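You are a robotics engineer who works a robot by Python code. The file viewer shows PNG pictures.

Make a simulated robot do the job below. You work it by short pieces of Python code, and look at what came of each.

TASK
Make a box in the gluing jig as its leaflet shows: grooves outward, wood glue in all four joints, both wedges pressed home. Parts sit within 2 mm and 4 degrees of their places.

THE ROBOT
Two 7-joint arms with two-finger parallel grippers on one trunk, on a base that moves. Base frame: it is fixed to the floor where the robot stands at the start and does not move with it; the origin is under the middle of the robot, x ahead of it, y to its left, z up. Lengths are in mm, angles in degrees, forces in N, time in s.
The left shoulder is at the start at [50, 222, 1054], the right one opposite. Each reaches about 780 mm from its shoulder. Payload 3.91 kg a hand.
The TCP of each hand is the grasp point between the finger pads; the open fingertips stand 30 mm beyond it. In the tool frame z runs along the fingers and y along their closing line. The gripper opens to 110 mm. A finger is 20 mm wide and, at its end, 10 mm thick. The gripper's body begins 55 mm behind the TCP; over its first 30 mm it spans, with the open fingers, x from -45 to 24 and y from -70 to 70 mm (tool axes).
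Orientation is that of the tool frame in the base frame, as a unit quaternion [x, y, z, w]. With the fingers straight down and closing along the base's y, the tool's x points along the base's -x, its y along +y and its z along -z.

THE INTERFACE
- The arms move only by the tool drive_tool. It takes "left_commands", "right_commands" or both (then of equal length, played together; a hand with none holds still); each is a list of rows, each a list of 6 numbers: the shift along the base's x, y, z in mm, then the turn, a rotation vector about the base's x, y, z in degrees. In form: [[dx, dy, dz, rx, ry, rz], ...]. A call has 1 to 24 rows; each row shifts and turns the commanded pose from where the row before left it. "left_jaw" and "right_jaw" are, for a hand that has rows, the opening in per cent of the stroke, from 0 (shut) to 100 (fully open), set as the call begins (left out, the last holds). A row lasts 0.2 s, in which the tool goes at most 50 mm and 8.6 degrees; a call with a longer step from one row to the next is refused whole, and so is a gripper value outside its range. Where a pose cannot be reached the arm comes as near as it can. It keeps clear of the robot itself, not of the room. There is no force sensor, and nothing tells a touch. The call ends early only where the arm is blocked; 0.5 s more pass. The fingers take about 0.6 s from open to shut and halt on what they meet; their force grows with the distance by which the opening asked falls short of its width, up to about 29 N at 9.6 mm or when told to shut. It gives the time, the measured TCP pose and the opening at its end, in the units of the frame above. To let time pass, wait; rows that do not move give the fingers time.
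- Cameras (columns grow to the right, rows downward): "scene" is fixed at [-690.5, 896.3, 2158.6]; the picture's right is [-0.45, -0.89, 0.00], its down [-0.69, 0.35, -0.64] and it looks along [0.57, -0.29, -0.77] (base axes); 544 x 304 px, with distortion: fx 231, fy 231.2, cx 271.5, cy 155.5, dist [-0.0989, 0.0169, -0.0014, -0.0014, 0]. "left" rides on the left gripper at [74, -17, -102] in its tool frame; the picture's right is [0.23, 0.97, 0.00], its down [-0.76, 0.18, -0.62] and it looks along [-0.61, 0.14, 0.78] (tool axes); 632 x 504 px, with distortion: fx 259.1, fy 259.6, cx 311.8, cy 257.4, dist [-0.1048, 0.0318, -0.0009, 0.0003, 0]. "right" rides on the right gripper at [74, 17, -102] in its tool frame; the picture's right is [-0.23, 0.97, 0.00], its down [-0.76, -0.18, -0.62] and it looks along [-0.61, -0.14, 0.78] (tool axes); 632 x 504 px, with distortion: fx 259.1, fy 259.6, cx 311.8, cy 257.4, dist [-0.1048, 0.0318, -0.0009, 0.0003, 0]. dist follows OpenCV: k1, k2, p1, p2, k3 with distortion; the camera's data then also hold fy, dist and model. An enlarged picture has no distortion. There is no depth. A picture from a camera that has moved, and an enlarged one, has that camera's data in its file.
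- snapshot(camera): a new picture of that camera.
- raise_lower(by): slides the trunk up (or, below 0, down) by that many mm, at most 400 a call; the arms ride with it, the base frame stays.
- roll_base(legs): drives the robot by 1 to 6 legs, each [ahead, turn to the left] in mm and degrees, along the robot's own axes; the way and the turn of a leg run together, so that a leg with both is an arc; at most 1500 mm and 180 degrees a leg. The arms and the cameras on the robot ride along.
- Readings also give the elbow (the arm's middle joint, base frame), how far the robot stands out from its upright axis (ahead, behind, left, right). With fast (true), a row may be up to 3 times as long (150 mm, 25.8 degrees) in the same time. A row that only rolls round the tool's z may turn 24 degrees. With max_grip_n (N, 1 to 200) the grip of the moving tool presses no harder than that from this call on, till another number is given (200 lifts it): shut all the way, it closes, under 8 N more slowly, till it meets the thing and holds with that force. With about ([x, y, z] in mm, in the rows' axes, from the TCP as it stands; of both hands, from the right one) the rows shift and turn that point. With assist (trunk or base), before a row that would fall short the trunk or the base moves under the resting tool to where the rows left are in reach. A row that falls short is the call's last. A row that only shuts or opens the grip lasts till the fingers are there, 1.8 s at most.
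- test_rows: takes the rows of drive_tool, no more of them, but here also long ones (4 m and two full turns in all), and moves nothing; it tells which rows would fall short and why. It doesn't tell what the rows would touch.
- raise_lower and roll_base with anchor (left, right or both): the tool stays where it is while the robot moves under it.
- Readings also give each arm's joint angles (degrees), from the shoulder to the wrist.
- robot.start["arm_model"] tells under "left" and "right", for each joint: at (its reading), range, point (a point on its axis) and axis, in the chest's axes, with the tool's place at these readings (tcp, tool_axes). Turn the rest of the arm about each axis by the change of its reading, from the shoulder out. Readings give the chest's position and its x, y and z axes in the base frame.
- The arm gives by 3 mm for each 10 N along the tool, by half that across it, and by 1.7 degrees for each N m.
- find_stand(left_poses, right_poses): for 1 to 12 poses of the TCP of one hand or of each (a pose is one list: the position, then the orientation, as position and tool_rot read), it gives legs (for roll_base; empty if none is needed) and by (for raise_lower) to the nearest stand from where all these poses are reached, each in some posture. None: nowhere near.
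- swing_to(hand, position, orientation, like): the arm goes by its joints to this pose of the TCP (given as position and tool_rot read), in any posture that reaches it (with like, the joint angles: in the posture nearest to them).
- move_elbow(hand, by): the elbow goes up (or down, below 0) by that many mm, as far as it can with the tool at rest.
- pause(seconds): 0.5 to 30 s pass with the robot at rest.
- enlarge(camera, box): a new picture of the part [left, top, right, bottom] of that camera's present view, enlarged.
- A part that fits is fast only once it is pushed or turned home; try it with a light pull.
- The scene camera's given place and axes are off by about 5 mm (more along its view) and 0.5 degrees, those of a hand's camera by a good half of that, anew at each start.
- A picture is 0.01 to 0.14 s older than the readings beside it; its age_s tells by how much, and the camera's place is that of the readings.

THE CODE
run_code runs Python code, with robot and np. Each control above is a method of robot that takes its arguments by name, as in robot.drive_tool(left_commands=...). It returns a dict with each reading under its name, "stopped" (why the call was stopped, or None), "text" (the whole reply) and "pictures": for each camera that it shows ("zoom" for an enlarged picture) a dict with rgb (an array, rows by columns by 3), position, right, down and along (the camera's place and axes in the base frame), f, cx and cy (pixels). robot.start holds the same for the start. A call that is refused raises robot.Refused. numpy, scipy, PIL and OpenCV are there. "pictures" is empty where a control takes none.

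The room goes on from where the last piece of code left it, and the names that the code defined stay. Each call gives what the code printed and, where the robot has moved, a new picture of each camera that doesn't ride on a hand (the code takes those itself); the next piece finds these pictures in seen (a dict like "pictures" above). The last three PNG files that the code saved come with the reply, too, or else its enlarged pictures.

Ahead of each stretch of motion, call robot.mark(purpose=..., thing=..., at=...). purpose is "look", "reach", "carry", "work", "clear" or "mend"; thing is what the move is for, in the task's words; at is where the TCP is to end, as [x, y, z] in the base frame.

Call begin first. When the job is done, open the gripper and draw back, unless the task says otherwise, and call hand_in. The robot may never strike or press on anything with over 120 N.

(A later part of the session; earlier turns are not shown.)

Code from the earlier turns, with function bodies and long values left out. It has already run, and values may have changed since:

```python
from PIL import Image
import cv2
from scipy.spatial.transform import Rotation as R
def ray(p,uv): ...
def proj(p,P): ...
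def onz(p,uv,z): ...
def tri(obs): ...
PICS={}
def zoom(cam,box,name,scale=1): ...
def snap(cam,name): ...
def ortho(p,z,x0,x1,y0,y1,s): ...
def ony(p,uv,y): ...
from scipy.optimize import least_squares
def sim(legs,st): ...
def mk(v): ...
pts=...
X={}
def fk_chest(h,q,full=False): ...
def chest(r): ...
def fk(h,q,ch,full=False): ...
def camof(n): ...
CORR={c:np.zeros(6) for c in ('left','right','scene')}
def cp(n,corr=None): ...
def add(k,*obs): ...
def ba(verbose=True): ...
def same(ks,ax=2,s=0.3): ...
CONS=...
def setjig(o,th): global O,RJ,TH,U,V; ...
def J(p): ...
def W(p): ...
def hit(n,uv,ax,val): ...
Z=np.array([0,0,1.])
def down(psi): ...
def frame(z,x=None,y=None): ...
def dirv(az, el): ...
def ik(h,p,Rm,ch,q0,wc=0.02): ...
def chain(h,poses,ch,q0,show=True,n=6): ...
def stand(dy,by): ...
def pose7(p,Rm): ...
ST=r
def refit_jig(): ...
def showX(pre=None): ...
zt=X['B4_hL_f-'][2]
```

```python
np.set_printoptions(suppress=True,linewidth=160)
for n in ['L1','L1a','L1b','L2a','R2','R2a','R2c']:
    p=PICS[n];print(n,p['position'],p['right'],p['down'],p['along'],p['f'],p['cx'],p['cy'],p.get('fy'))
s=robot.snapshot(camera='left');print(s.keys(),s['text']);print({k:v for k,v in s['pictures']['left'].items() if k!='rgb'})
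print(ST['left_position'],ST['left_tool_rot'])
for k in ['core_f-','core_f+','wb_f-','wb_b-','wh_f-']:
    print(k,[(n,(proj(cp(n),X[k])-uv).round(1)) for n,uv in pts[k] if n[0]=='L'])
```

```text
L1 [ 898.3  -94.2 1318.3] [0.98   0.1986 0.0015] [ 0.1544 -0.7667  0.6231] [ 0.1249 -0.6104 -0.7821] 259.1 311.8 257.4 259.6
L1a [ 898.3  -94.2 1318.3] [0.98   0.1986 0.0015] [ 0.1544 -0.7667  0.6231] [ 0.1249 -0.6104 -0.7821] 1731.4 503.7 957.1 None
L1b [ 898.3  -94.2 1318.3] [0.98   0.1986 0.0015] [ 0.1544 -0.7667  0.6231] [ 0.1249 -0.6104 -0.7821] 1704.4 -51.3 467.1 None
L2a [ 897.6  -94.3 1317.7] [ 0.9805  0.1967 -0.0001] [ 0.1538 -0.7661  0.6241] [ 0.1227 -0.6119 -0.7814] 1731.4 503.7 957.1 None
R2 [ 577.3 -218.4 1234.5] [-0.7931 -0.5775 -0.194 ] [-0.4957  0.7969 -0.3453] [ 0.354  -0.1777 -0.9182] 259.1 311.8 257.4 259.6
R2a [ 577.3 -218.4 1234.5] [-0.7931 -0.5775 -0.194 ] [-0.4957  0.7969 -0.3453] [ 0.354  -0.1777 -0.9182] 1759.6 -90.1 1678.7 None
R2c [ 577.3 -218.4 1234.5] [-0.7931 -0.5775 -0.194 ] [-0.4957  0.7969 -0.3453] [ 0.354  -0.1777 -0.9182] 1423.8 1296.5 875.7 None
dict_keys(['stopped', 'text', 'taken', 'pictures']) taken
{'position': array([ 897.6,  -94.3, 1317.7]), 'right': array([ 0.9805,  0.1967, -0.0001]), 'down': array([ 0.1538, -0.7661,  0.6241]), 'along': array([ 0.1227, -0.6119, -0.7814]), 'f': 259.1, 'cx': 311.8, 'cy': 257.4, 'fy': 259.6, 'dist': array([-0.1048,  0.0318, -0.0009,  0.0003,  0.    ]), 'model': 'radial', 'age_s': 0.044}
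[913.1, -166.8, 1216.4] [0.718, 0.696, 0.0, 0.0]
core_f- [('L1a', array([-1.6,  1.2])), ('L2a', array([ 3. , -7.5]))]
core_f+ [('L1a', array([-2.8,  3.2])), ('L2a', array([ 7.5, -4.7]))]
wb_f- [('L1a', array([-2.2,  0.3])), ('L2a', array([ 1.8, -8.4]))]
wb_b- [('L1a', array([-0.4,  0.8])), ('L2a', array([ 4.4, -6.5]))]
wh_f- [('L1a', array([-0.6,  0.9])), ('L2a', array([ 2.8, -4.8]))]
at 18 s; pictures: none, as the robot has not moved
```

```python
VC={}
def vkey(n): return (camof(n),)+tuple(np.round(PICS[n]['position'],2))+tuple(np.round(PICS[n]['along'],4))
def cp(n,corr=None,vc=None):
    p=PICS[n];c=(corr or CORR)[camof(n)]
    if camof(n)!='scene': c=c+(VC if vc is None else vc).get(vkey(n),0)
    A=np.c_[p['right'],p['down'],p['along']];u,_,vt=np.linalg.svd(A);A=u@vt
    A2=A@R.from_rotvec(np.radians(c[3:])).as_matrix()
    q=dict(p);q['position']=p['position']+A@c[:3];q['right'],q['down'],q['along']=A2.T
    return q
def ba():
    keys=[k for k in pts if len({vkey(n) for n,_ in pts[k]})>1]
    X0=np.array([X[k] if k in X else tri([(cp(n),uv) for n,uv in pts[k]])[0] for k in keys])
    cams=['left','right','scene']
    names=sorted({n for k in keys for n,_ in pts[k]})
    views=sorted({vkey(n) for n in names});vi={v:i for i,v in enumerate(views)}
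    A0=[];p0=[];ci=[]
    for v in views:
        n=[n for n in names if vkey(n)==v][0];p=PICS[n];A=np.c_[p['right'],p['down'],p['along']];u,_,vt=np.linalg.svd(A);A0.append(u@vt);p0.append(p['position']);ci.append(cams.index(v[0]))
    A0=np.array(A0);p0=np.array(p0);ci=np.array(ci)
    ov=[];ok=[];on=[];sg=[]
    for j,k in enumerate(keys):
        for n,uv in pts[k]:
            p=PICS[n];i=vi[vkey(n)];ov.append(i);ok.append(j);fy=p.get('fy') or p['f']
            on.append([(uv[0]-p['cx'])/p['f'],(uv[1]-p['cy'])/fy]);assert p.get('dist') is None
            sg.append(2.0 if camof(n)=='scene' else np.hypot(0.15,np.linalg.norm(X0[j]-p0[i])*0.0007))
    ov,ok,on,sg=map(np.array,(ov,ok,on,sg));nv=len(views)
    def res(v):
        cc=v[:18].reshape(3,6);vv=v[18:18+6*nv].reshape(nv,6);Xs=v[18+6*nv:].reshape(-1,3)
        c=cc[ci]+vv*(ci<2)[:,None]
        A=A0@R.from_rotvec(np.radians(c[:,3:])).as_matrix();p=p0+np.einsum('nij,nj->ni',A0,c[:,:3])
        q=np.einsum('nji,nj->ni',A[ov],Xs[ok]-p[ov]);e=(q[:,:2]-on*q[:,2:])/sg[:,None]
        e=np.sign(e)*np.sqrt(2*4*(np.sqrt(1+e*e/4)-1))
        D=dict(zip(keys,Xs))
        return np.r_[e.ravel(),(cc/np.array([[2.5]*3+[.3]*3]*2+[[6]*3+[.5]*3])).ravel(),(vv/np.array([.7]*3+[.1]*3)).ravel(),np.concatenate([np.atleast_1d(f(D)) for f in CONS])]
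    v0=np.r_[np.concatenate([CORR[c] for c in cams]),np.concatenate([VC.get(v,np.zeros(6)) for v in views]),X0.ravel()]
    s=least_squares(res,v0,x_scale='jac',method='lm')
    for i,c in enumerate(cams):CORR[c]=s.x[6*i:6*i+6]
    for i,v in enumerate(views):VC[v]=s.x[18+6*i:24+6*i]
    X.clear();X.update(dict(zip(keys,s.x[18+6*nv:].reshape(-1,3))))
    cov=np.linalg.inv(s.jac.T@s.jac);print('cost',round(s.cost,1),'n',len(s.fun)-len(s.x),'sd',np.sqrt(np.diag(cov))[:12].round(2))
ba();refit_jig();showX()
for v in VC:print(v[:4],VC[v].round(2))
```

```text
cost 57.3 n 161 sd [1.32 1.2  1.42 0.1  0.12 0.16 0.67 0.67 1.42 0.08 0.08 0.15]
jig [ 968.07 -270.43    0.  ] -2.05
left [ 0.59 -1.11 -4.77 -0.09 -0.08 -0.16]
right [ 2.9  -0.16  1.21 -0.03 -0.16  0.24]
scene [ 5.2  -0.72  4.7  -0.07  0.58  0.13]
core_f- [ -35.4   35.4 1006.3] [('L1a', 0.3), ('R1a', 0.3), ('S1b', 2.6), ('s0', 5.1), ('R2c', 0.2), ('L2a', 0.2)]
core_f+ [  35.3   35.2 1006.3] [('L1a', 0.2), ('R1a', 0.0), ('s0', 0.4), ('R2c', 0.5), ('L2a', 0.3)]
core_b- [ -35.2  -35.6 1006. ] [('L1a', 0.2), ('R1a', 0.3), ('S1b', 1.9), ('R2c', 0.2), ('L2a', 0.2)]
core_b+ [  35.3  -35.  1006.6] [('L1a', 0.1), ('R1a', 0.5), ('S1b', 1.2), ('s0', 1.2), ('L2a', 0.3)]
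wb_f- [-109.5   44.2  968.6] [('L1a', 0.2), ('R1a', 0.2), ('S1b', 1.0), ('R2c', 0.3), ('L2a', 0.2)]
wb_b- [-109.6  -44.4  968.9] [('L1a', 0.2), ('R1a', 0.3), ('S1b', 2.7), ('R2c', 0.2), ('L2a', 0.3)]
wb_f+ [-62.6  44.3 968.5] [('L1a', 0.1), ('R1a', 0.1)]
wb_mid_f [-62.6  11.2 967.7] [('L1a', 0.1), ('R1a', 0.2), ('R2c', 0.1)]
wb_mid_b [-62.2 -11.4 967.8] [('L1a', 0.1), ('R1a', 0.3), ('R2c', 0.0)]
wb_b+ [-62.6 -44.2 967.8] [('L1a', 0.1), ('R1a', 0.1)]
fence_f+ [ 70.1  61.3 967. ] [('L1a', 0.1), ('R1a', 0.2), ('R2c', 0.2), ('L2a', 0.1)]
fence_f- [ 44.6  61.4 966.9] [('L1a', 0.1), ('R1a', 0.3)]
rail_f- [-109.6   61.6  937.1] [('L1a', 0.2), ('R1a', 0.3)]
rail_f+ [ 44.   61.3 937.3] [('L1a', 0.2), ('R1a', 0.4)]
rail_in+ [ 43.2  44.8 938.6] [('L1a', 0.2), ('R1a', 0.3)]
base_f- [-109.4   61.5  892.2] [('L1a', 0.1), ('R1a', 0.1)]
base_f+ [ 69.7  61.4 892. ] [('L1a', 0.1), ('R1a', 0.2)]
h4_f-bot [  48.1 -154.2  891.8] [('L1b', 0.1), ('R1b', 0.1), ('R2d', 0.0)]
h4_f+bot [ 131.3 -154.3  891.8] [('L1b', 0.0), ('R1b', 0.1)]
h4_b+top [ 133.2 -160.7  906.9] [('L1b', 0.2), ('R1b', 0.3)]
h3_f-bot [ 167.2 -154.2  892. ] [('L1b', 0.1), ('R1b', 0.2), ('R2d', 0.2)]
wh_f+ [ -15.5 -144.6  892. ] [('L1a', 0.2), ('R1b', 0.6), ('R2b', 0.2), ('R2c', 0.6)]
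b4_g3- [  54.7 -161.9  982.8] [('L1b', 0.3), ('R1b', 0.5)]
b4_g3+ [ 125.7 -162.   982. ] [('L1b', 0.3), ('R1b', 0.6)]
b3_g3- [ 176.  -164.   981.9] [('L1b', 0.3), ('R1b', 0.5)]
caul_f-top [-197.4   48.6  984.7] [('L1d', 0.2), ('R1d', 0.2), ('S1b', 3.6)]
caul_f+top [-181.8   48.6  984.5] [('L1d', 0.2), ('R1d', 0.3), ('S1b', 1.9)]
caul_f-bot [-197.5   48.5  892.4] [('L1d', 0.2), ('R1d', 0.5), ('S1b', 2.5), ('R2c', 0.3)]
caul_f+bot [-182.2   48.2  892.1] [('L1d', 0.0), ('R1d', 0.1), ('S1b', 1.3)]
matBR [-280.2 -232.4  891.9] [('R1d', 0.2), ('S1b', 1.1), ('l0', 0.2), ('r0', 0.5), ('s0', 1.1), ('R2b', 0.2)]
matFR [-280.1   85.4  891.4] [('R1d', 0.0), ('S1b', 6.0), ('r0', 0.2), ('s0', 3.1)]
matFL [278.6  84.1 891.2] [('L1c', 0.2), ('s0', 1.3), ('R2c', 0.4)]
tip [-203.7 -151.5 1032.7] [('S1b', 0.4), ('l0', 0.2), ('s0', 0.9), ('R2b', 0.0), ('R2e', 0.1)]
w2top_f- [ -44.6 -152.5  996.1] [('L1d', 0.2), ('R1d', 0.3), ('R2b', 0.3)]
w2top_f+ [ -25.6 -153.   995.3] [('L1d', 0.8), ('R1d', 0.1), ('R2b', 0.7)]
leafBR [-338.6 -255.5  882.4] [('R1d', 0.3), ('S1b', 3.0), ('r0', 0.2)]
wh_f- [-105.  -144.9  892.1] [('R2b', 0.2), ('R2c', 0.3), ('L1a', 0.2), ('L2a', 0.1)]
w1top_f- [-103.1 -153.4  995.8] [('R2b', 0.4), ('L1d', 0.7)]
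w1top_f+ [ -85.1 -153.3  995.4] [('R2b', 0.3), ('L1d', 0.4)]
caul_b-bot [-197.3  -39.   892. ] [('R2c', 0.0), ('S1b', 1.0)]
caul_b-top [-200.1  -37.6  987. ] [('R2c', 0.0), ('S1b', 1.5)]
B4_hL_f- [  53.7 -161.4 1030.2] [('R1b', 0.2), ('R2d', 0.1)]
B4_hL_b- [  54.9 -170.1 1030.1] [('R1b', 0.5), ('R2d', 0.2)]
B4_hR_f+ [ 126.3 -162.  1030.2] [('R1b', 0.2), ('R2d', 0.2)]
B4_hR_b+ [ 127.6 -169.8 1030.1] [('R1b', 0.3), ('R2d', 0.3)]
('left', np.float64(329.5), np.float64(0.6), np.float64(1318.4)) [-0.07  0.    0.05 -0.03  0.01  0.01]
('left', np.float64(897.6), np.float64(-94.3), np.float64(1317.7)) [ 0.31 -0.34 -0.91  0.07  0.05  0.  ]
('left', np.float64(898.3), np.float64(-94.2), np.float64(1318.3)) [-0.2   0.25  0.49 -0.05 -0.07 -0.03]
('right', np.float64(276.2), np.float64(-289.9), np.float64(1353.3)) [-0.1   0.06 -0.24 -0.02 -0.02 -0.01]
('right', np.float64(577.3), np.float64(-218.4), np.float64(1234.5)) [ 0.2   0.05  0.19 -0.02  0.03  0.03]
('right', np.float64(610.8), np.float64(-31.8), np.float64(1354.4)) [ 0.13 -0.12  0.15  0.04 -0.02  0.01]
('scene', np.float64(-690.5), np.float64(896.3), np.float64(2158.6)) [0. 0. 0. 0. 0. 0.]
at 18 s; pictures: none, as the robot has not moved
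```

```python
from scipy.spatial.transform import Slerp
from scipy.ndimage import gaussian_filter1d
CMD={}
def reading(h,r=None):
    r=r or ST;return np.array(r[h+'_position'],float),R.from_quat(r[h+'_tool_rot']).as_matrix()
def fkread(h,r=None):
    r=r or ST;return fk(h,r[h+'_joint angles'],chest(r))
for h in ('left','right'):
    a=reading(h);b=fkread(h);print(h,a[0],b[0].round(1),R.from_matrix(a[1]@b[1].T).as_rotvec(degrees=True).round(2));CMD[h]=a
CMD['left']=(np.array([912.7,-167.9,1216.1]),CMD['left'][1])
def plan(h,wps,step=30,astep=7,n=None,blend=0.6,start=None,ramp=1.5):
    """wps: list of (p,Rm[,step]) in the jig frame -> list of base poses, one a row"""
    p0,R0=start or CMD[h];Ps=[p0];Rs=[R0];T=[0]
    for w in wps:
        p=W(w[0]);Rm=RJ@w[1];s=w[2] if len(w)>2 else step
        a=np.degrees(R.from_matrix(Rm@Rs[-1].T).magnitude())
        T.append(T[-1]+max(np.linalg.norm(p-Ps[-1])/s,a/astep,1e-3));Ps.append(p);Rs.append(Rm)
    T=np.array(T);tt=np.linspace(0,T[-1],600)
    Pp=np.c_[[np.interp(tt,T,np.array(Ps)[:,i]) for i in range(3)]].T
    Q=Slerp(T,R.from_matrix(Rs))(tt).as_quat()
    for i in range(1,len(Q)):
        if Q[i]@Q[i-1]<0:Q[i]*=-1
    if blend and len(wps)>1:
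        sg=min(blend/T[-1]*600,120);k=int(4*sg)+1
        def sm(A):
            E=np.r_[2*A[0]-A[k:0:-1],A,2*A[-1]-A[-2:-k-2:-1]];return gaussian_filter1d(E,sg,axis=0)[k:-k]
        Pp=sm(Pp);Q=sm(Q)
    N=n or int(np.ceil(T[-1]+ramp))
    x=np.linspace(0,N,2001);rp=min(ramp,N/2);vel=np.clip(np.minimum(x,N-x)/max(rp,1e-6),0,1) if rp>0 else np.ones_like(x)
    s=np.cumsum(vel);s=(s-s[0])/(s[-1]-s[0]);ts=np.interp(np.arange(1,N+1),x,s)*T[-1]
    out=[]
    for t in ts:
        q=np.array([np.interp(t,tt,Q[:,i]) for i in range(4)])
        out.append((np.array([np.interp(t,tt,Pp[:,i]) for i in range(3)]),R.from_quat(q).as_matrix()))
    out[-1]=(Ps[-1],Rs[-1]);return out
def rows(h,poses,start=None):
    p0,R0=start or CMD[h];o=[]
    for p,Rm in poses:
        o.append([float(v) for v in np.r_[p-p0,R.from_matrix(Rm@R0.T).as_rotvec(degrees=True)]]);p0,R0=p,Rm
    return o
def both(L=None,Rr=None,**kw):
    pl=plan('left',L,**kw) if L else None;pr=plan('right',Rr,**kw) if Rr else None
    if pl and pr:
        n=max(len(pl),len(pr));kw['n']=n;pl=plan('left',L,**kw);pr=plan('right',Rr,**kw)
    return pl,pr
def test(pl=None,pr=None):
    kw={}
    if pl:kw['left_commands']=rows('left',pl[::int(np.ceil(len(pl)/23))]+[pl[-1]])
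    if pr:kw['right_commands']=rows('right',pr[::int(np.ceil(len(pr)/23))]+[pr[-1]])
    print(len(pl or pr),'rows:',robot.test_rows(**kw)['text'])
LOG=[]
def status(hs=('left','right')):
    for h in hs:
        p,Rm=reading(h)
        print(h,'at',J(p).round(1),'-cmd',((p-CMD[h][0])@RJ).round(1),(R.from_matrix(Rm@CMD[h][1].T).as_rotvec(degrees=True)@RJ).round(2),'w',ST[h+'_gripper_width'],'q',np.round(ST[h+'_joint angles']),'elb',J(ST[h+'_elbow']).round())
def drive(pl=None,pr=None,lj=None,rj=None,quiet=False,**kw):
    global ST
    n=len(pl or pr)
    for i in range(0,n,24):
        a=dict(kw)
        if pl:
            a['left_commands']=rows('left',pl[i:i+24])
            if lj is not None:a['left_jaw']=lj
        if pr:
            a['right_commands']=rows('right',pr[i:i+24])
            if rj is not None:a['right_jaw']=rj
        r=robot.drive_tool(**a);ST=r
        if pl:CMD['left']=pl[i:i+24][-1]
        if pr:CMD['right']=pr[i:i+24][-1]
        LOG.append((r['t'],{h:(CMD[h],reading(h),fkread(h)) for h in CMD}))
        extra=[k for k in r if k not in robot.start]
        if r['stopped'] or extra:
            print('!!',r['stopped'],[(k,r[k]) for k in extra])
            if r['stopped']:break
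    if not quiet:
        print('t',r['t'],'chest z',r['chest position'][2]);status([h for h,p in (('left',pl),('right',pr)) if p])
    return r
def mark(purpose,thing,p): robot.mark(purpose=purpose,thing=thing,at=[round(float(v),1) for v in W(p)])
def overlay(name,segs,out=None,col=(0,255,0)):
    c=cp(name);im=c['rgb'].copy()
    for a,b in segs:
        uv=proj(c,[W(a),W(b)]);cv2.line(im,tuple((uv[0]*16).astype(int)),tuple((uv[1]*16).astype(int)),col,1,cv2.LINE_AA,4)
    Image.fromarray(im).save((out or name)+'.png')
zt=1030.2
print('B1',[hit('L1b',uv,2,zt) for uv in [(843,462),(832,494),(1191,533),(1168,561)]],[hit('L1b',uv,2,982.5) for uv in [(764,339),(1085,408),(749,365)]])
print('B2',[hit('R2d',uv,2,zt) for uv in [(85,297),(109,276),(268,390),(295,365)]])
print('B3',[hit('R2d',uv,2,zt) for uv in [(350,88),(376,66),(512,147),(537,124)]])
c=cp('R2b')
def axdist(c,uv,p):
    d=ray(c,uv);n=np.cross(d,Z);n/=np.linalg.norm(n);w=p-c['position'];t=(w[:2]@d[:2])/(d[:2]@d[:2]);return round(w@n,1),round(c['position'][2]+t*d[2],1)
print('bottle',[axdist(c,uv,X['tip']) for uv in [(661,690),(847,655),(726,915),(876,890),(675,585),(794,570)]])
BOT=J(X['tip']);GB=frame(dirv(-35,12),x=Z);gb=np.r_[BOT[:2],952]
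pl,pr=both([((212,-7,1105),down(180))],[(gb-GB[:,2]*85+[0,0,8],GB)],step=35)
test(pl,pr)
```

```text
left [ 913.1 -166.8 1216.4] [ 912.2 -165.6 1216.2] [ 0.02  0.   -0.01]
right [ 624.6 -245.7 1119.2] [ 623.7 -244.3 1119.5] [ 0.01 -0.09  0.12]
B1 [array([ 166.3,   -2.3, 1030.2]), array([ 169. ,  -10.9, 1030.2]), array([ 253.6,   -2. , 1030.2]), array([ 254.2,  -10.6, 1030.2])] [array([167. ,  -2.4, 982.5]), array([254.7,  -2.3, 982.5]), array([167.4, -10.1, 982.5])]
B2 [array([ 255.3,  -81.8, 1030.2]), array([ 255.4,  -89.4, 1030.2]), array([ 166.9,  -81.4, 1030.2]), array([ 167.2,  -89.6, 1030.2])]
B3 [array([ 247.3, -161.6, 1030.2]), array([ 247. , -170. , 1030.2]), array([ 174.9, -161.7, 1030.2]), array([ 175.1, -169.8, 1030.2])]
bottle [(np.float64(19.6), np.float64(980.7)), (np.float64(-19.8), np.float64(977.2)), (np.float64(18.5), np.float64(906.0)), (np.float64(-19.6), np.float64(902.0)), (np.float64(11.6), np.float64(1004.0)), (np.float64(-11.7), np.float64(1000.1))]
15 rows: every row is in reach
at 18 s; pictures: scene
```

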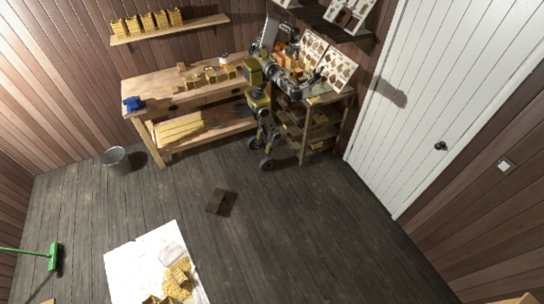

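```python
gb=np.r_[BOT[:2],950]
pl,pr=both([((211,-6.3,1105),down(180))],[(gb-GB[:,2]*85+[0,0,8],GB)],step=35)
mark('reach','first wide board and wood glue bottle',(211,-6.3,1105))
drive(pl,pr,lj=36,rj=68)
snap('left','L3');snap('right','R3')
```

```text
!! None [("left joints allow a turn about the tool's z of", [120.0, -220.0]), ("right joints allow a turn about the tool's z of", [330.0, -110.0])]
t 21.5 chest z 1204.9
left at [ 211.6   -4.8 1105.3] -cmd [0.6 1.5 0.3] [0.  0.  0.1] w 39.7 q [ 129.   56. -124.  103.  -70.   86.  -50.] elb [ 378.  225. 1312.]
right at [-273.7 -102.9  974.4] -cmd [-1.8  0.9 -1.3] [-0.01  0.   -0.21] w 74.8 q [ 28.  53. -39.  92. -50.  31. -77.] elb [-533.  269. 1045.]
at 22 s; pictures: scene, L3.png, R3.png
```

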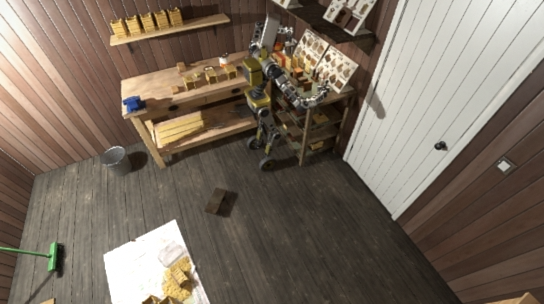

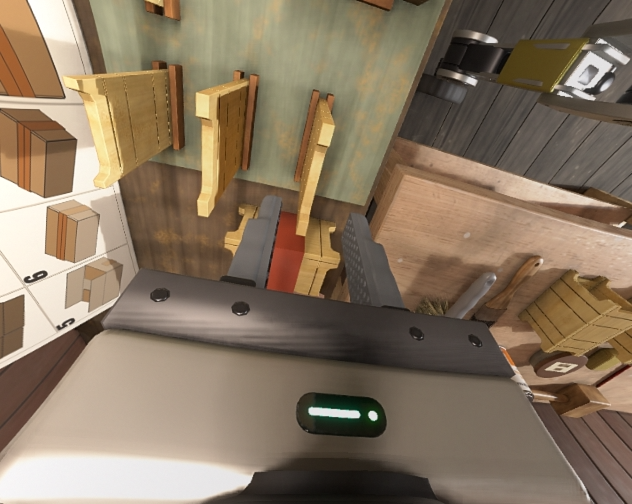

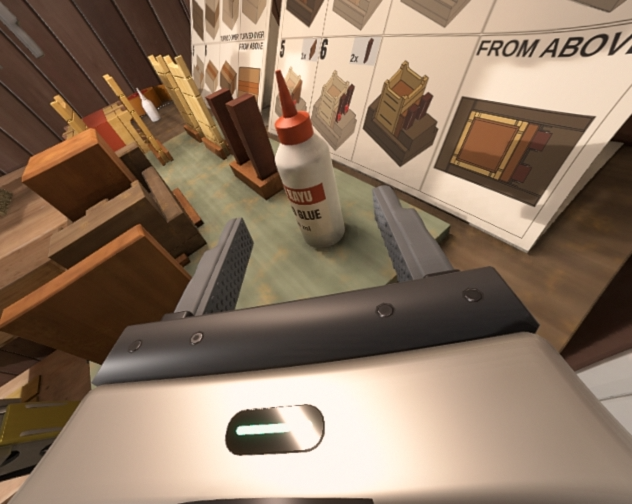

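```python
zoom('left',[190,65,410,255],'L3a',2)
zoom('left',[55,50,265,225],'L3b',2)
zoom('right',[190,55,440,265],'R3a',2)
```

```text
at 22 s; pictures: L3a.png, L3b.png, R3a.png
```

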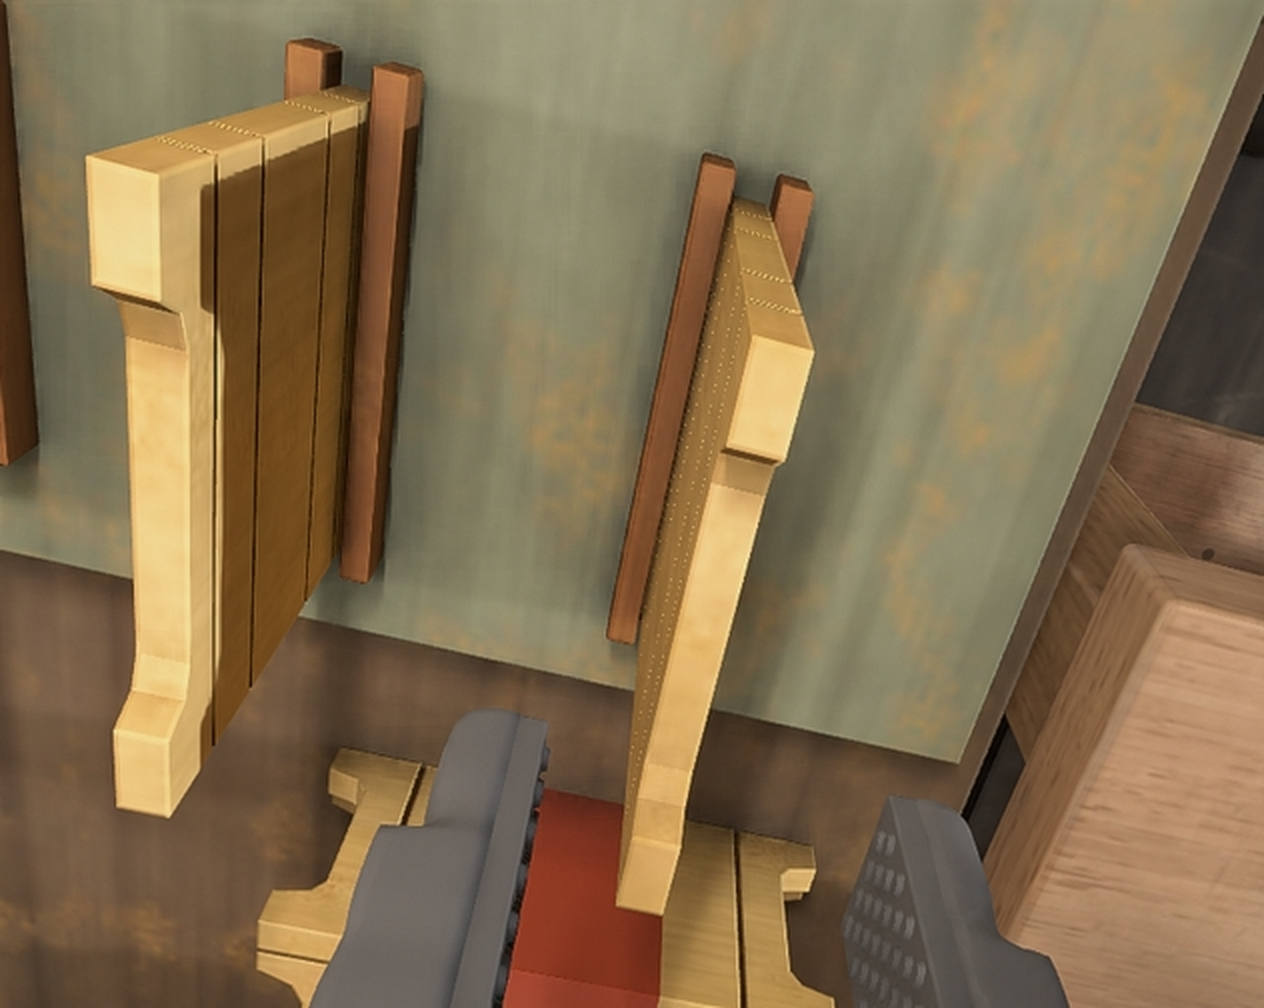

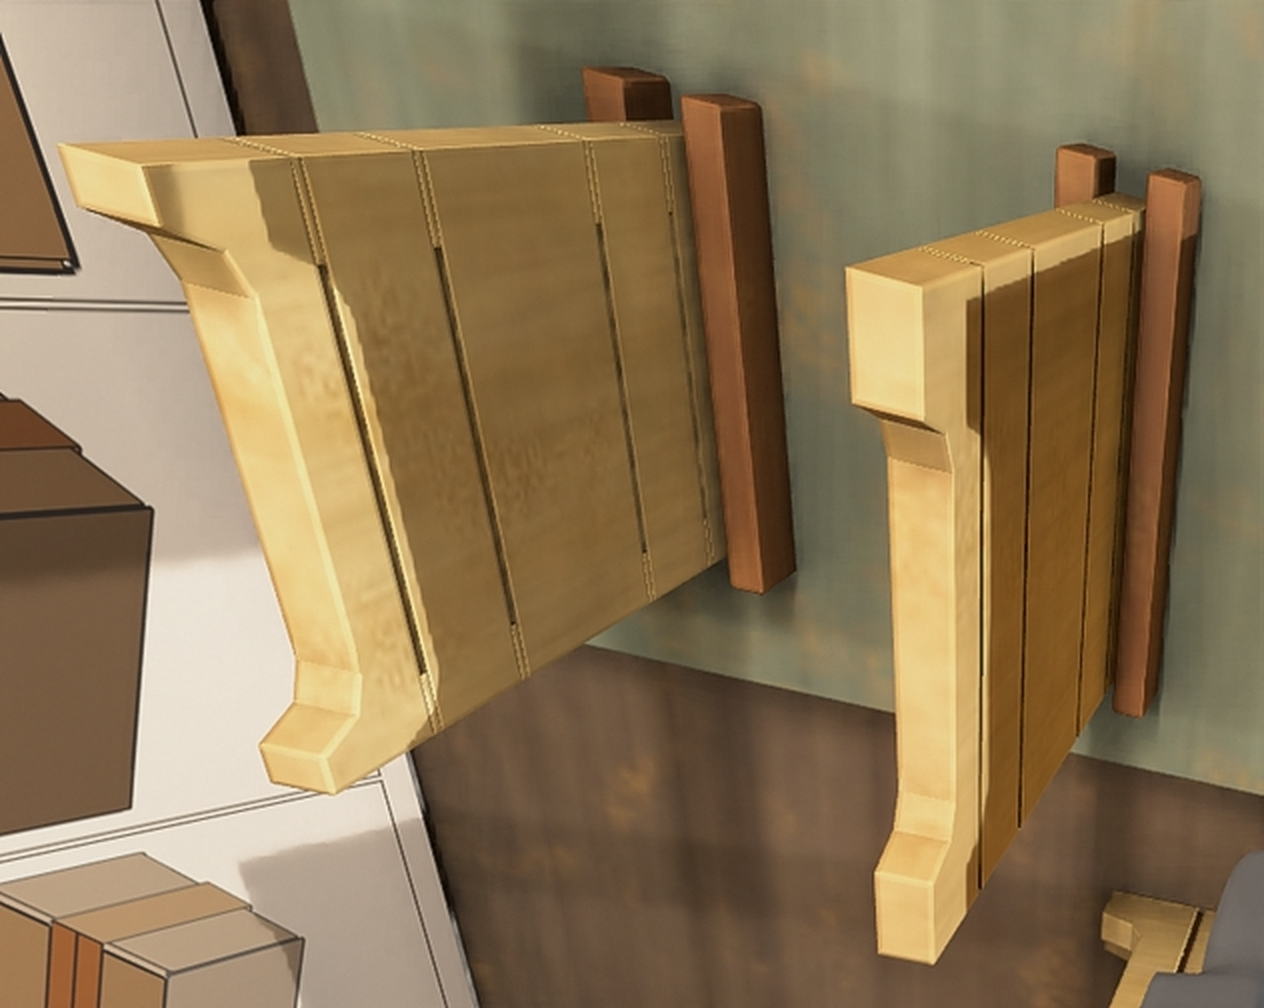

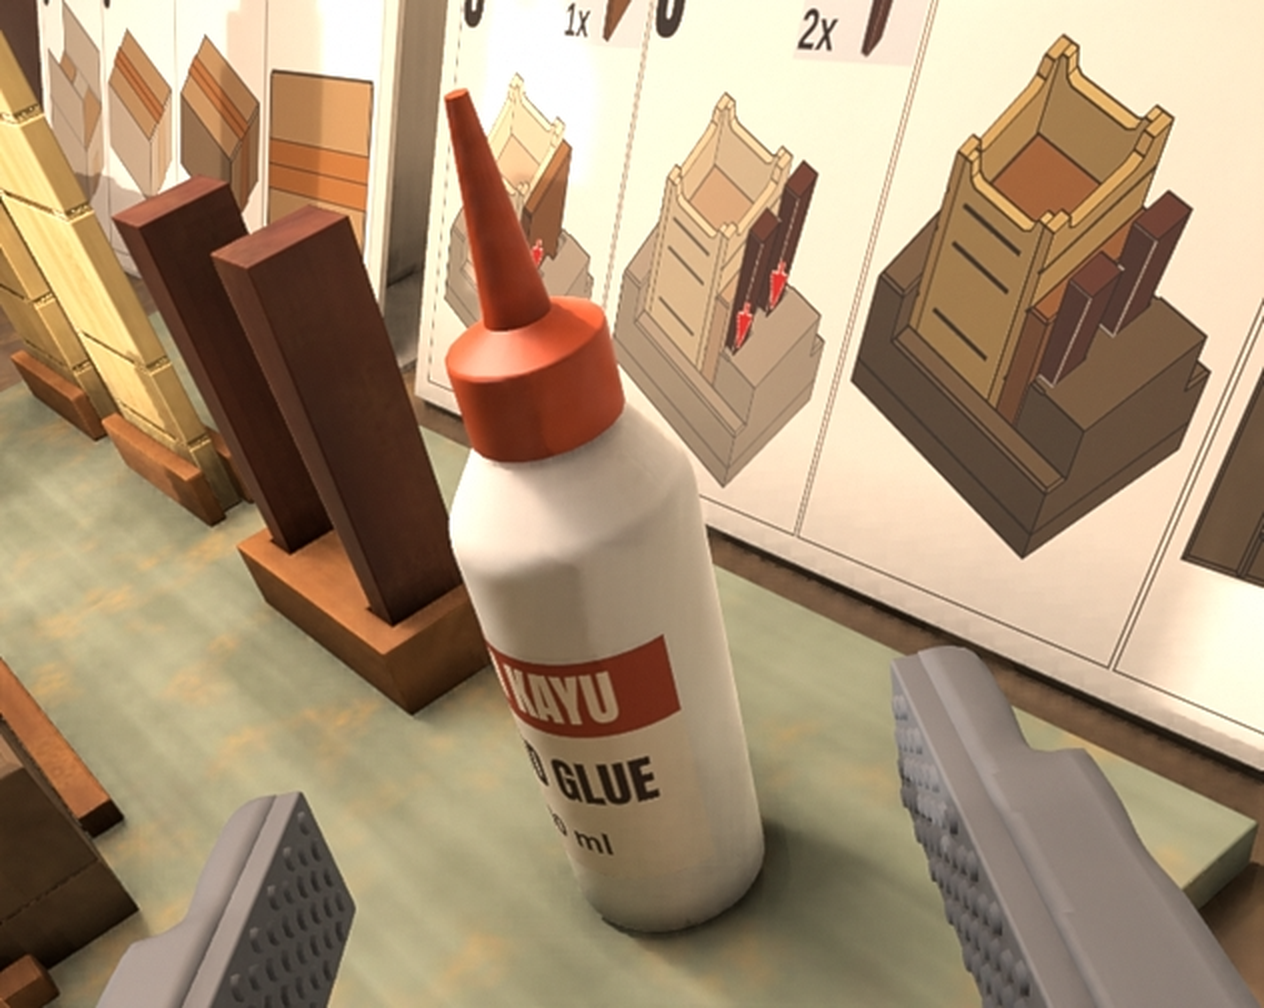

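```python
zoom('right',[0,110,230,340],'R3b',2)
zoom('right',[90,40,290,205],'R3c',2)
```

```text
at 22 s; pictures: R3b.png, R3c.png
```

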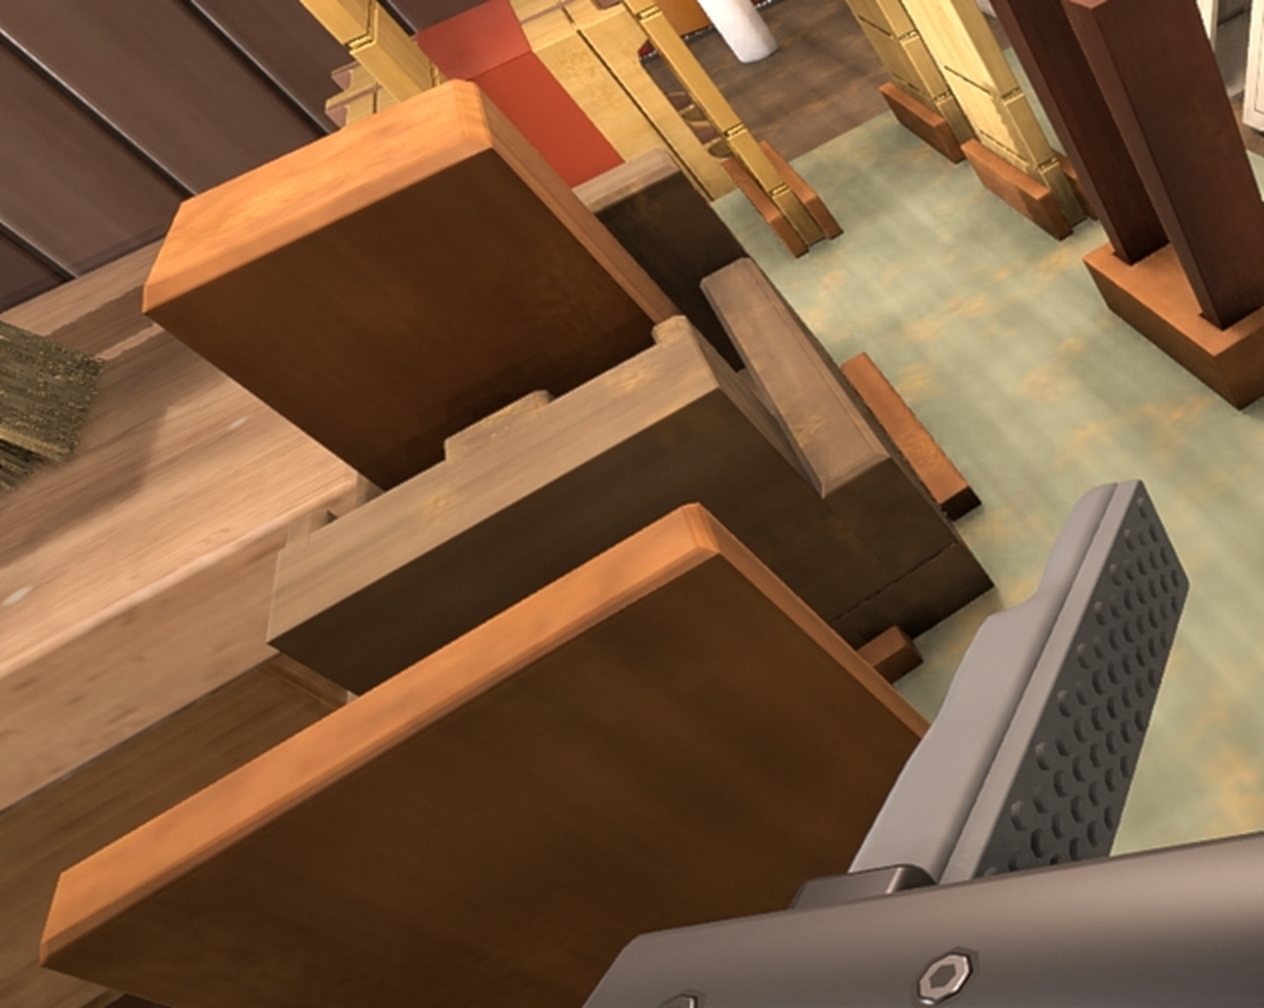

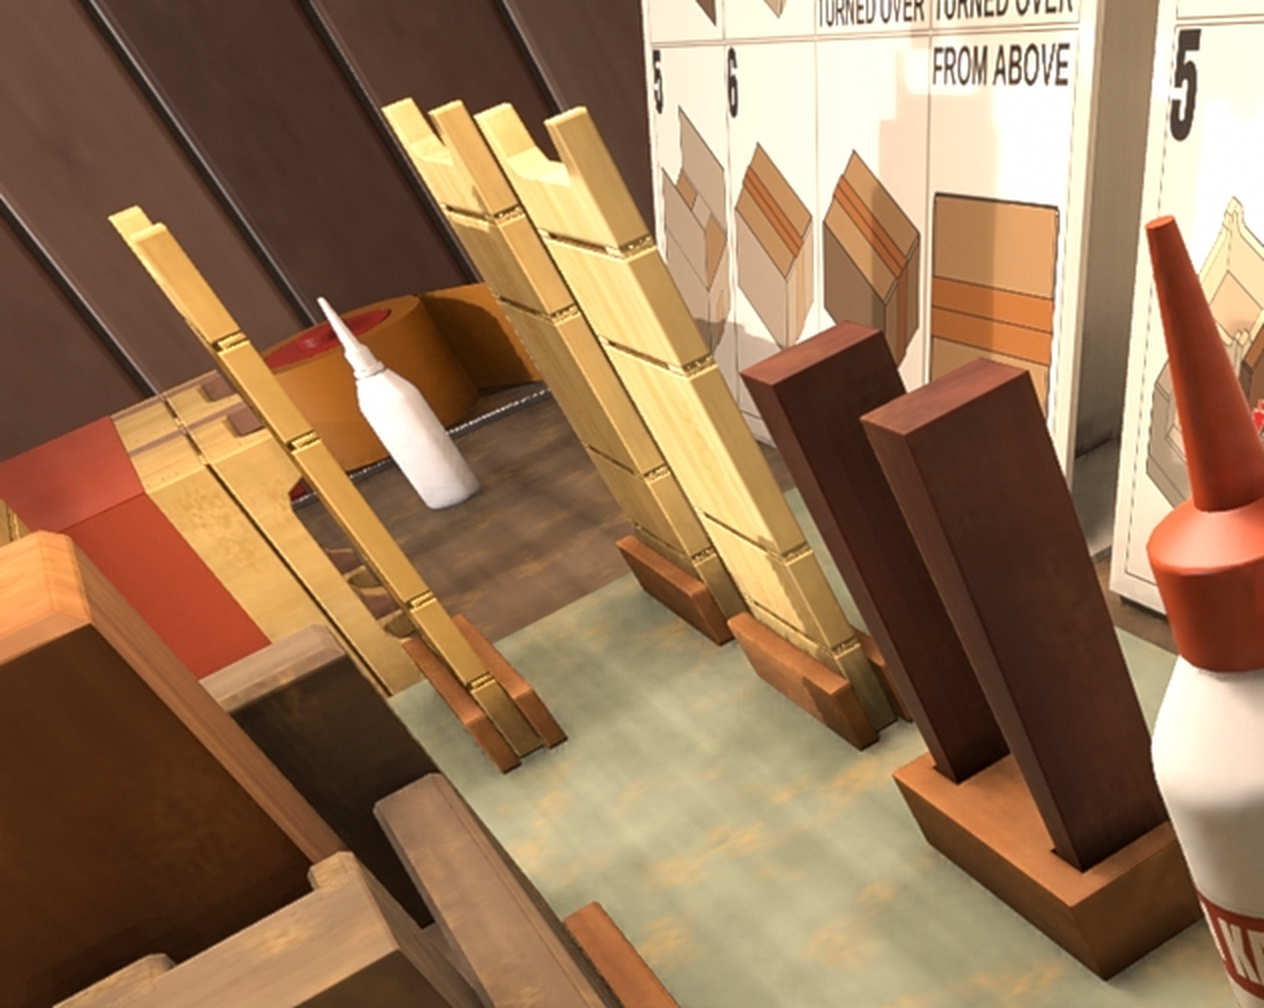

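```python
add('B1_f-',('L3a',(815,349)),('L1b',(843,462)))
add('B1_b-',('L3a',(751,334)),('L1b',(832,494)))
add('B1_f+',('L3a',(663,914)),('L1b',(1191,533)))
add('B1_b+',('L3a',(616,906)),('L1b',(1168,561)))
add('B2_f-',('L3a',(159,171)),('L3b',(922,286)),('R2d',(268,390)),('R3c',(138,237)))
add('B2_b-',('L3a',(86,156)),('L3b',(845,267)),('R2d',(295,365)),('R3c',(167,227)))
add('B2_f+',('L3a',(169,817)),('L3b',(935,964)),('R2d',(85,297)),('R3c',(108,216)))
add('B2_b+',('L3a',(116,807)),('L3b',(878,953)),('R2d',(109,276)),('R3c',(138,206)))
add('B3_f-',('L3b',(143,165)),('R2d',(512,147)),('R3c',(436,111)))
add('B3_b-',('L3b',(58,144)),('R2d',(537,124)),('R3c',(463,101)))
add('B3_f+',('L3b',(335,795)),('R2d',(350,88)),('R3c',(383,107)))
add('B3_b+',('L3b',(271,783)),('R2d',(376,66)),('R3c',(411,98)))
add('B4_hL_f-',('R3c',(552,121)));add('B4_hL_b-',('R3c',(586,109)));add('B4_hR_f+',('R3c',(474,116)));add('B4_hR_b+',('R3c',(509,103)))
add('matFL',('L3a',(960,764)))
add('h3_f-bot',('R3c',(722,645)));add('h4_f-bot',('R3c',(864,750)))
add('tip',('R3a',(456,94)),('R3c',(1160,222)))
add('w1top_f-',('R3a',(246,270)),('R3c',(904,434)));add('w1top_f+',('R3a',(212,255)),('R3c',(860,417)))
add('w1top_b-',('R3a',(348,216)),('R3c',(1029,373)),('R2b',(457,376)))
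add('w1top_b+',('R3a',(310,205)),('R3c',(980,358)),('R2b',(399,353)))
add('w2top_f-',('R3a',(136,227)),('R3c',(773,386)));add('w2top_f+',('R3a',(112,217)),('R3c',(743,373)))
add('w2top_b-',('R3a',(227,183)),('R3c',(881,331)));add('w2top_b+',('R3a',(198,175)),('R3c',(845,321)),('R2b',(224,286)))
add('wh_f-',('R3a',(413,714)),('R3c',(1105,979)))
add('matBR',('R3a',(1260,823)))
add('core_f-',('R3b',(144,314)));add('core_b-',('R3b',(492,148)))
add('wb_f-',('R3b',(267,642)));add('wb_b-',('R3b',(720,388)))
add('caul_f-top',('R3b',(41,964)))
pts['caul_b-top']=[('R2c',(1031,533)),('R3b',(719,555))]
CONS.append(same(['B1_f-','B1_b-','B1_f+','B1_b+','B2_f-','B2_b-','B2_f+','B2_b+','B3_f-','B3_b-','B3_f+','B3_b+','B4_hL_f-'],2,.3))
ba();refit_jig();showX(('B','tip','w1','w2','caul','core'))
c=cp('L3a');print('cam',J(c['position']).round(1))
print('notch',hit('L3b',(951,472),1,J(X['B2_f-'])[1]),hit('L3b',(951,798),1,J(X['B2_f-'])[1]),hit('L3b',(259,297),1,J(X['B3_f-'])[1]),hit('L3b',(359,672),1,J(X['B3_f-'])[1]))
```

```text
cost 100.7 n 271 sd [0.73 0.79 1.03 0.08 0.08 0.1  0.54 0.52 1.14 0.07 0.06 0.09]
jig [ 967.48 -270.93    0.  ] -2.1
left [-0.37 -1.11 -4.54 -0.12 -0.04 -0.11]
right [ 2.78  0.18  0.46 -0.02 -0.19  0.37]
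scene [ 4.69 -1.22  5.37 -0.05  0.59  0.19]
core_f- [ -35.3   35.4 1007.4] [('L1a', 0.3), ('R1a', 0.3), ('S1b', 2.6), ('s0', 5.0), ('R2c', 0.3), ('L2a', 0.2), ('R3b', 0.2)]
core_f+ [  35.3   35.2 1007.5] [('L1a', 0.2), ('R1a', 0.2), ('s0', 0.4), ('R2c', 0.6), ('L2a', 0.3)]
core_b- [ -35.2  -35.6 1007.1] [('L1a', 0.1), ('R1a', 0.3), ('S1b', 2.0), ('R2c', 0.2), ('L2a', 0.2), ('R3b', 0.1)]
core_b+ [  35.3  -35.  1007.6] [('L1a', 0.2), ('R1a', 0.7), ('S1b', 1.1), ('s0', 1.3), ('L2a', 0.3)]
caul_f-top [-197.1   48.6  985.7] [('L1d', 0.2), ('R1d', 0.2), ('S1b', 3.6), ('R3b', 0.0)]
caul_f+top [-181.6   48.7  985.5] [('L1d', 0.2), ('R1d', 0.3), ('S1b', 1.8)]
caul_f-bot [-197.1   48.5  893.6] [('L1d', 0.2), ('R1d', 0.5), ('S1b', 2.4), ('R2c', 0.3)]
caul_f+bot [-181.8   48.1  893.2] [('L1d', 0.0), ('R1d', 0.0), ('S1b', 1.2)]
tip [-199.8 -154.8 1029.9] [('S1b', 0.5), ('l0', 0.5), ('s0', 0.4), ('R2b', 0.1), ('R2e', 0.1), ('R3a', 0.1), ('R3c', 0.1)]
w2top_f- [ -44.5 -152.3  997.4] [('L1d', 0.2), ('R1d', 0.3), ('R2b', 0.2), ('R3a', 0.3), ('R3c', 0.4)]
w2top_f+ [ -25.6 -153.   996.9] [('L1d', 1.2), ('R1d', 0.4), ('R2b', 0.4), ('R3a', 0.3), ('R3c', 0.4)]
w2top_b- [ -43.5 -176.4  997.2] [('R2b', 0.2), ('R3a', 0.1), ('R3c', 0.1)]
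w1top_f- [-103.  -152.8  997. ] [('R2b', 0.2), ('L1d', 0.9), ('R3a', 0.3), ('R3c', 0.1)]
w1top_f+ [ -85.1 -153.   997. ] [('R2b', 0.2), ('L1d', 0.5), ('R3a', 0.1), ('R3c', 0.2)]
caul_b-bot [-196.9  -38.8  893.1] [('R2c', 0.0), ('S1b', 0.9)]
caul_b-top [-197.4  -38.4  985.2] [('R2c', 0.2), ('R3b', 0.1)]
B4_hL_f- [  52.7 -160.8 1032.2] [('R1b', 0.4), ('R2d', 0.1), ('R3c', 0.2)]
B4_hL_b- [  53.8 -169.1 1032.1] [('R1b', 0.6), ('R2d', 0.3), ('R3c', 0.4)]
B4_hR_f+ [ 124.9 -161.  1032.3] [('R1b', 0.3), ('R2d', 0.2), ('R3c', 0.3)]
B4_hR_b+ [ 126.9 -169.8 1031.9] [('R1b', 0.2), ('R2d', 0.4), ('R3c', 0.3)]
B1_f- [ 165.6   -1.7 1032.3] [('L3a', 0.1), ('L1b', 0.2)]
B1_b- [ 166.    -9.9 1032.6] [('L3a', 0.2), ('L1b', 1.4)]
B1_f+ [ 253.1   -1.8 1032.2] [('L3a', 0.1), ('L1b', 0.3)]
B1_b+ [ 253.3   -9.9 1032.4] [('L3a', 0.1), ('L1b', 0.3)]
B2_f- [ 165.6  -81.4 1032.2] [('L3a', 0.2), ('L3b', 0.1), ('R2d', 0.3), ('R3c', 1.0)]
B2_b- [ 165.9  -89.5 1032.2] [('L3a', 0.0), ('L3b', 0.1), ('R2d', 0.2), ('R3c', 0.2)]
B2_f+ [ 253.3  -81.5 1032.5] [('L3a', 0.2), ('L3b', 0.1), ('R2d', 0.2), ('R3c', 0.4)]
B2_b+ [ 253.5  -89.6 1032.3] [('L3a', 0.1), ('L3b', 0.0), ('R2d', 0.4), ('R3c', 0.2)]
B3_f- [ 173.9 -161.5 1032.2] [('L3b', 0.1), ('R2d', 0.2), ('R3c', 0.4)]
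B3_b- [ 173.9 -169.4 1032.2] [('L3b', 0.0), ('R2d', 0.1), ('R3c', 0.1)]
B3_f+ [ 245.4 -161.4 1032.4] [('L3b', 0.0), ('R2d', 0.3), ('R3c', 0.2)]
B3_b+ [ 245.7 -169.7 1032.2] [('L3b', 0.0), ('R2d', 0.0), ('R3c', 0.2)]
w1top_b- [-103.5 -176.5  996.9] [('R3a', 0.2), ('R3c', 0.2), ('R2b', 0.2)]
w1top_b+ [ -84.7 -177.   996.8] [('R3a', 0.1), ('R3c', 0.1), ('R2b', 0.0)]
w2top_b+ [ -25.2 -176.6  997. ] [('R3a', 0.0), ('R3c', 0.0), ('R2b', 0.0)]
cam [ 134.8  -23.6 1210.8]
notch [ 186.9  -81.4 1022.5] [ 230.3  -81.4 1023.9] [ 187.1 -161.5 1020.8] [ 231.9 -161.5 1021.6]
at 22 s; pictures: none, as the robot has not moved
```

```python
c=cp('R3a');print('bottle edges',[axdist(c,uv,X['tip']) for uv in [(449,525),(695,470),(578,885),(764,835)]])
def mount(h):
    s=-1 if h=='left' else 1;ph=np.radians(13.1);t=np.radians(38.55)
    r_=np.array([np.cos(ph),s*np.sin(ph),0]);al=-r_*np.sin(t)+Z*np.cos(t);dn=-r_*np.cos(t)-Z*np.sin(t)
    return np.array([74,s*17.2,-102.]),np.c_[np.cross(dn,al),dn,al]
def tcpview(n,fit=True):
    h=camof(n);c=cp(n,{h:np.zeros(6)},None if fit else {});pm,Am=mount(h);A=np.c_[c['right'],c['down'],c['along']];Rt=A@Am.T
    return c['position']-Rt@pm,Rt
def dpose(a,b): return ((a[0]-b[0])@RJ).round(1),(R.from_matrix(a[1]@b[1].T).as_rotvec(degrees=True)@RJ).round(2)
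for h,n in (('left','L3'),('right','R3')):
    print(h,'view',dpose(tcpview(n),CMD[h]),'raw',dpose(tcpview(n,False),CMD[h]),'fk',dpose(fkread(h),CMD[h]))
```

```text
bottle edges [(np.float64(19.3), np.float64(979.1)), (np.float64(-19.8), np.float64(975.8)), (np.float64(20.4), np.float64(896.7)), (np.float64(-19.8), np.float64(895.6))]
left view (array([0.8, 0.5, 1. ]), array([-0.08, -0.05,  0.19])) raw (array([0.9, 0.4, 2. ]), array([-0.11, -0.11,  0.16])) fk (array([-0.1,  2.2,  0.7]), array([-0.07, -0.06,  0.09]))
right view (array([-2.1,  0.5, -1.6]), array([ 0.02, -0.1 , -0.21])) raw (array([-1.9,  0.2, -1.8]), array([-0.11, -0.06, -0.18])) fk (array([-2.1,  0.7, -0.3]), array([-0.11, -0.  , -0.25]))
at 22 s; pictures: none, as the robot has not moved
```

```python
def rebase(h,dp,dr=(0,0,0)):
    CMD[h]=(CMD[h][0]+RJ@np.array(dp,float),R.from_rotvec(RJ@np.array(dr,float),degrees=True).as_matrix()@CMD[h][1])
rebase('left',(0.7,0.8,0.7),(-0.04,-0.03,0.14));rebase('right',(-2,0.6,-1.4),(0,-0.05,-0.21))
BOT=J(X['tip']);gb=np.r_[BOT[:2],951]
g1=np.array([209.5,-5.8,1029.5])
pl,pr=both([(g1,down(180))],[(gb,GB)],step=20)
mark('reach','first wide board and wood glue bottle',g1)
drive(pl,pr,lj=36,rj=68)
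drive([CMD['left']],None,lj=0)
drive(None,[CMD['right']],rj=0,max_grip_n=5)
snap('left','L4');snap('right','R4')
```

```text
!! None [("left joints allow a turn about the tool's z of", [120.0, -220.0]), ("right joints allow a turn about the tool's z of", [330.0, -100.0])]
t 23.4 chest z 1202.8
left at [ 206.2   -4.2 1029.8] -cmd [-3.3  1.6  0.3] [ 0.   -0.11 -0.07] w 39.7 q [ 119.   56. -123.  106.  -77.   78.  -47.] elb [ 384.  214. 1278.]
right at [-198.1 -156.7  951.6] -cmd [ 1.7 -1.9  0.6] [-0.07 -0.09  0.47] w 74.8 q [ 38.  38. -48.  79. -57.  29. -75.] elb [-469.  209. 1023.]
!! None [("left joints allow a turn about the tool's z of", [120.0, -220.0])]
t 23.9 chest z 1202.8
left at [ 206.2   -4.2 1029.9] -cmd [-3.3  1.6  0.4] [ 0.   -0.11 -0.07] w 6.5 q [ 119.   56. -123.  106.  -77.   78.  -47.] elb [ 385.  218. 1279.]
!! None [("right joints allow a turn about the tool's z of", [330.0, -100.0])]
t 27.6 chest z 1202.8
right at [-198.3 -157.   951.5] -cmd [ 1.4 -2.1  0.5] [-0.02  0.06  0.47] w 39.3 q [ 38.  38. -48.  79. -57.  29. -75.] elb [-469.  209. 1023.]
at 28 s; pictures: scene, L4.png, R4.png
```

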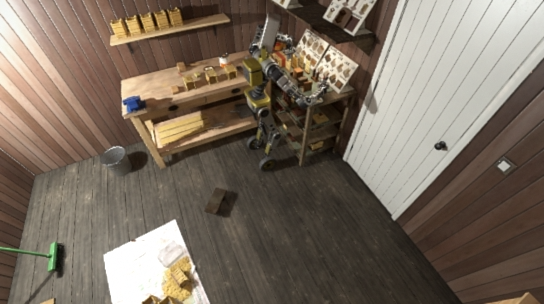

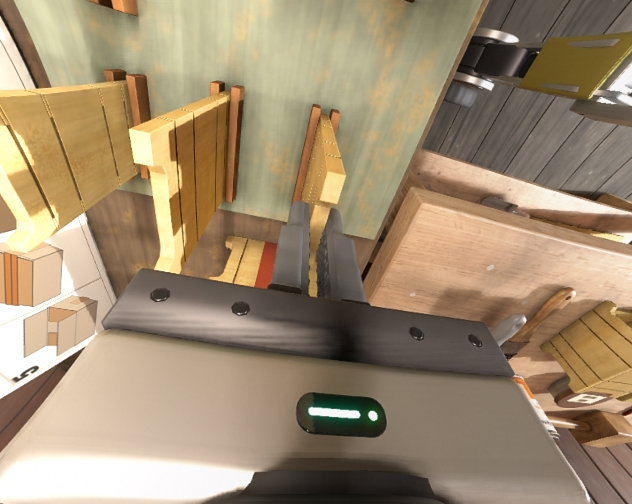

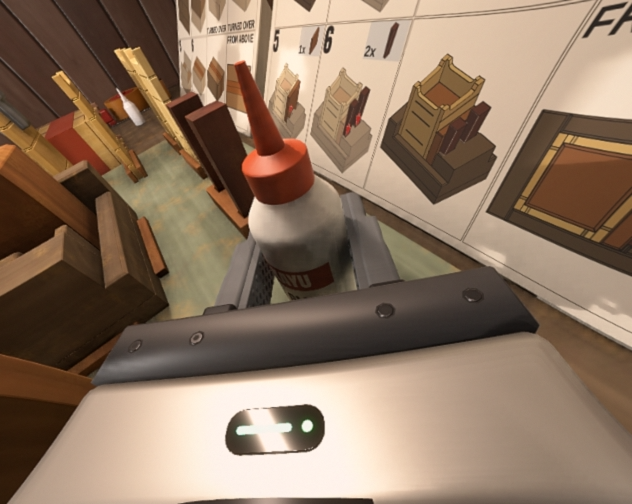

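```python
zoom('left',[115,75,375,285],'L4a',2)
zoom('right',[160,45,400,300],'R4a',2)
zoom('right',[0,35,260,300],'R4b',2)
for h,n in (('left','L4'),('right','R4')):
    print(h,'raw',dpose(tcpview(n,False),CMD[h]),'fk',dpose(fkread(h),CMD[h]),'read',dpose(reading(h),CMD[h]))
print(ST['robot x, y, heading'],ST['chest position'])
```

```text
left raw (array([-1.6,  1.4,  1.8]), array([-0.06, -0.11, -0.03])) fk (array([-1.6,  1. ,  1.1]), array([ 0.04, -0.15,  0.02])) read (array([-3.2,  1.6,  0.4]), array([ 0.  , -0.11, -0.07]))
right raw (array([ 1.2, -1.4,  0.1]), array([-0.16,  0.05,  0.32])) fk (array([ 0.7, -1.6,  0.2]), array([-0.11,  0.09,  0.35])) read (array([ 1.4, -2.1,  0.5]), array([-0.02,  0.06,  0.47]))
[903.8, 157.3, -91.8] [905.5, 156.2, 1202.8]
at 28 s; pictures: L4a.png, R4a.png, R4b.png
```

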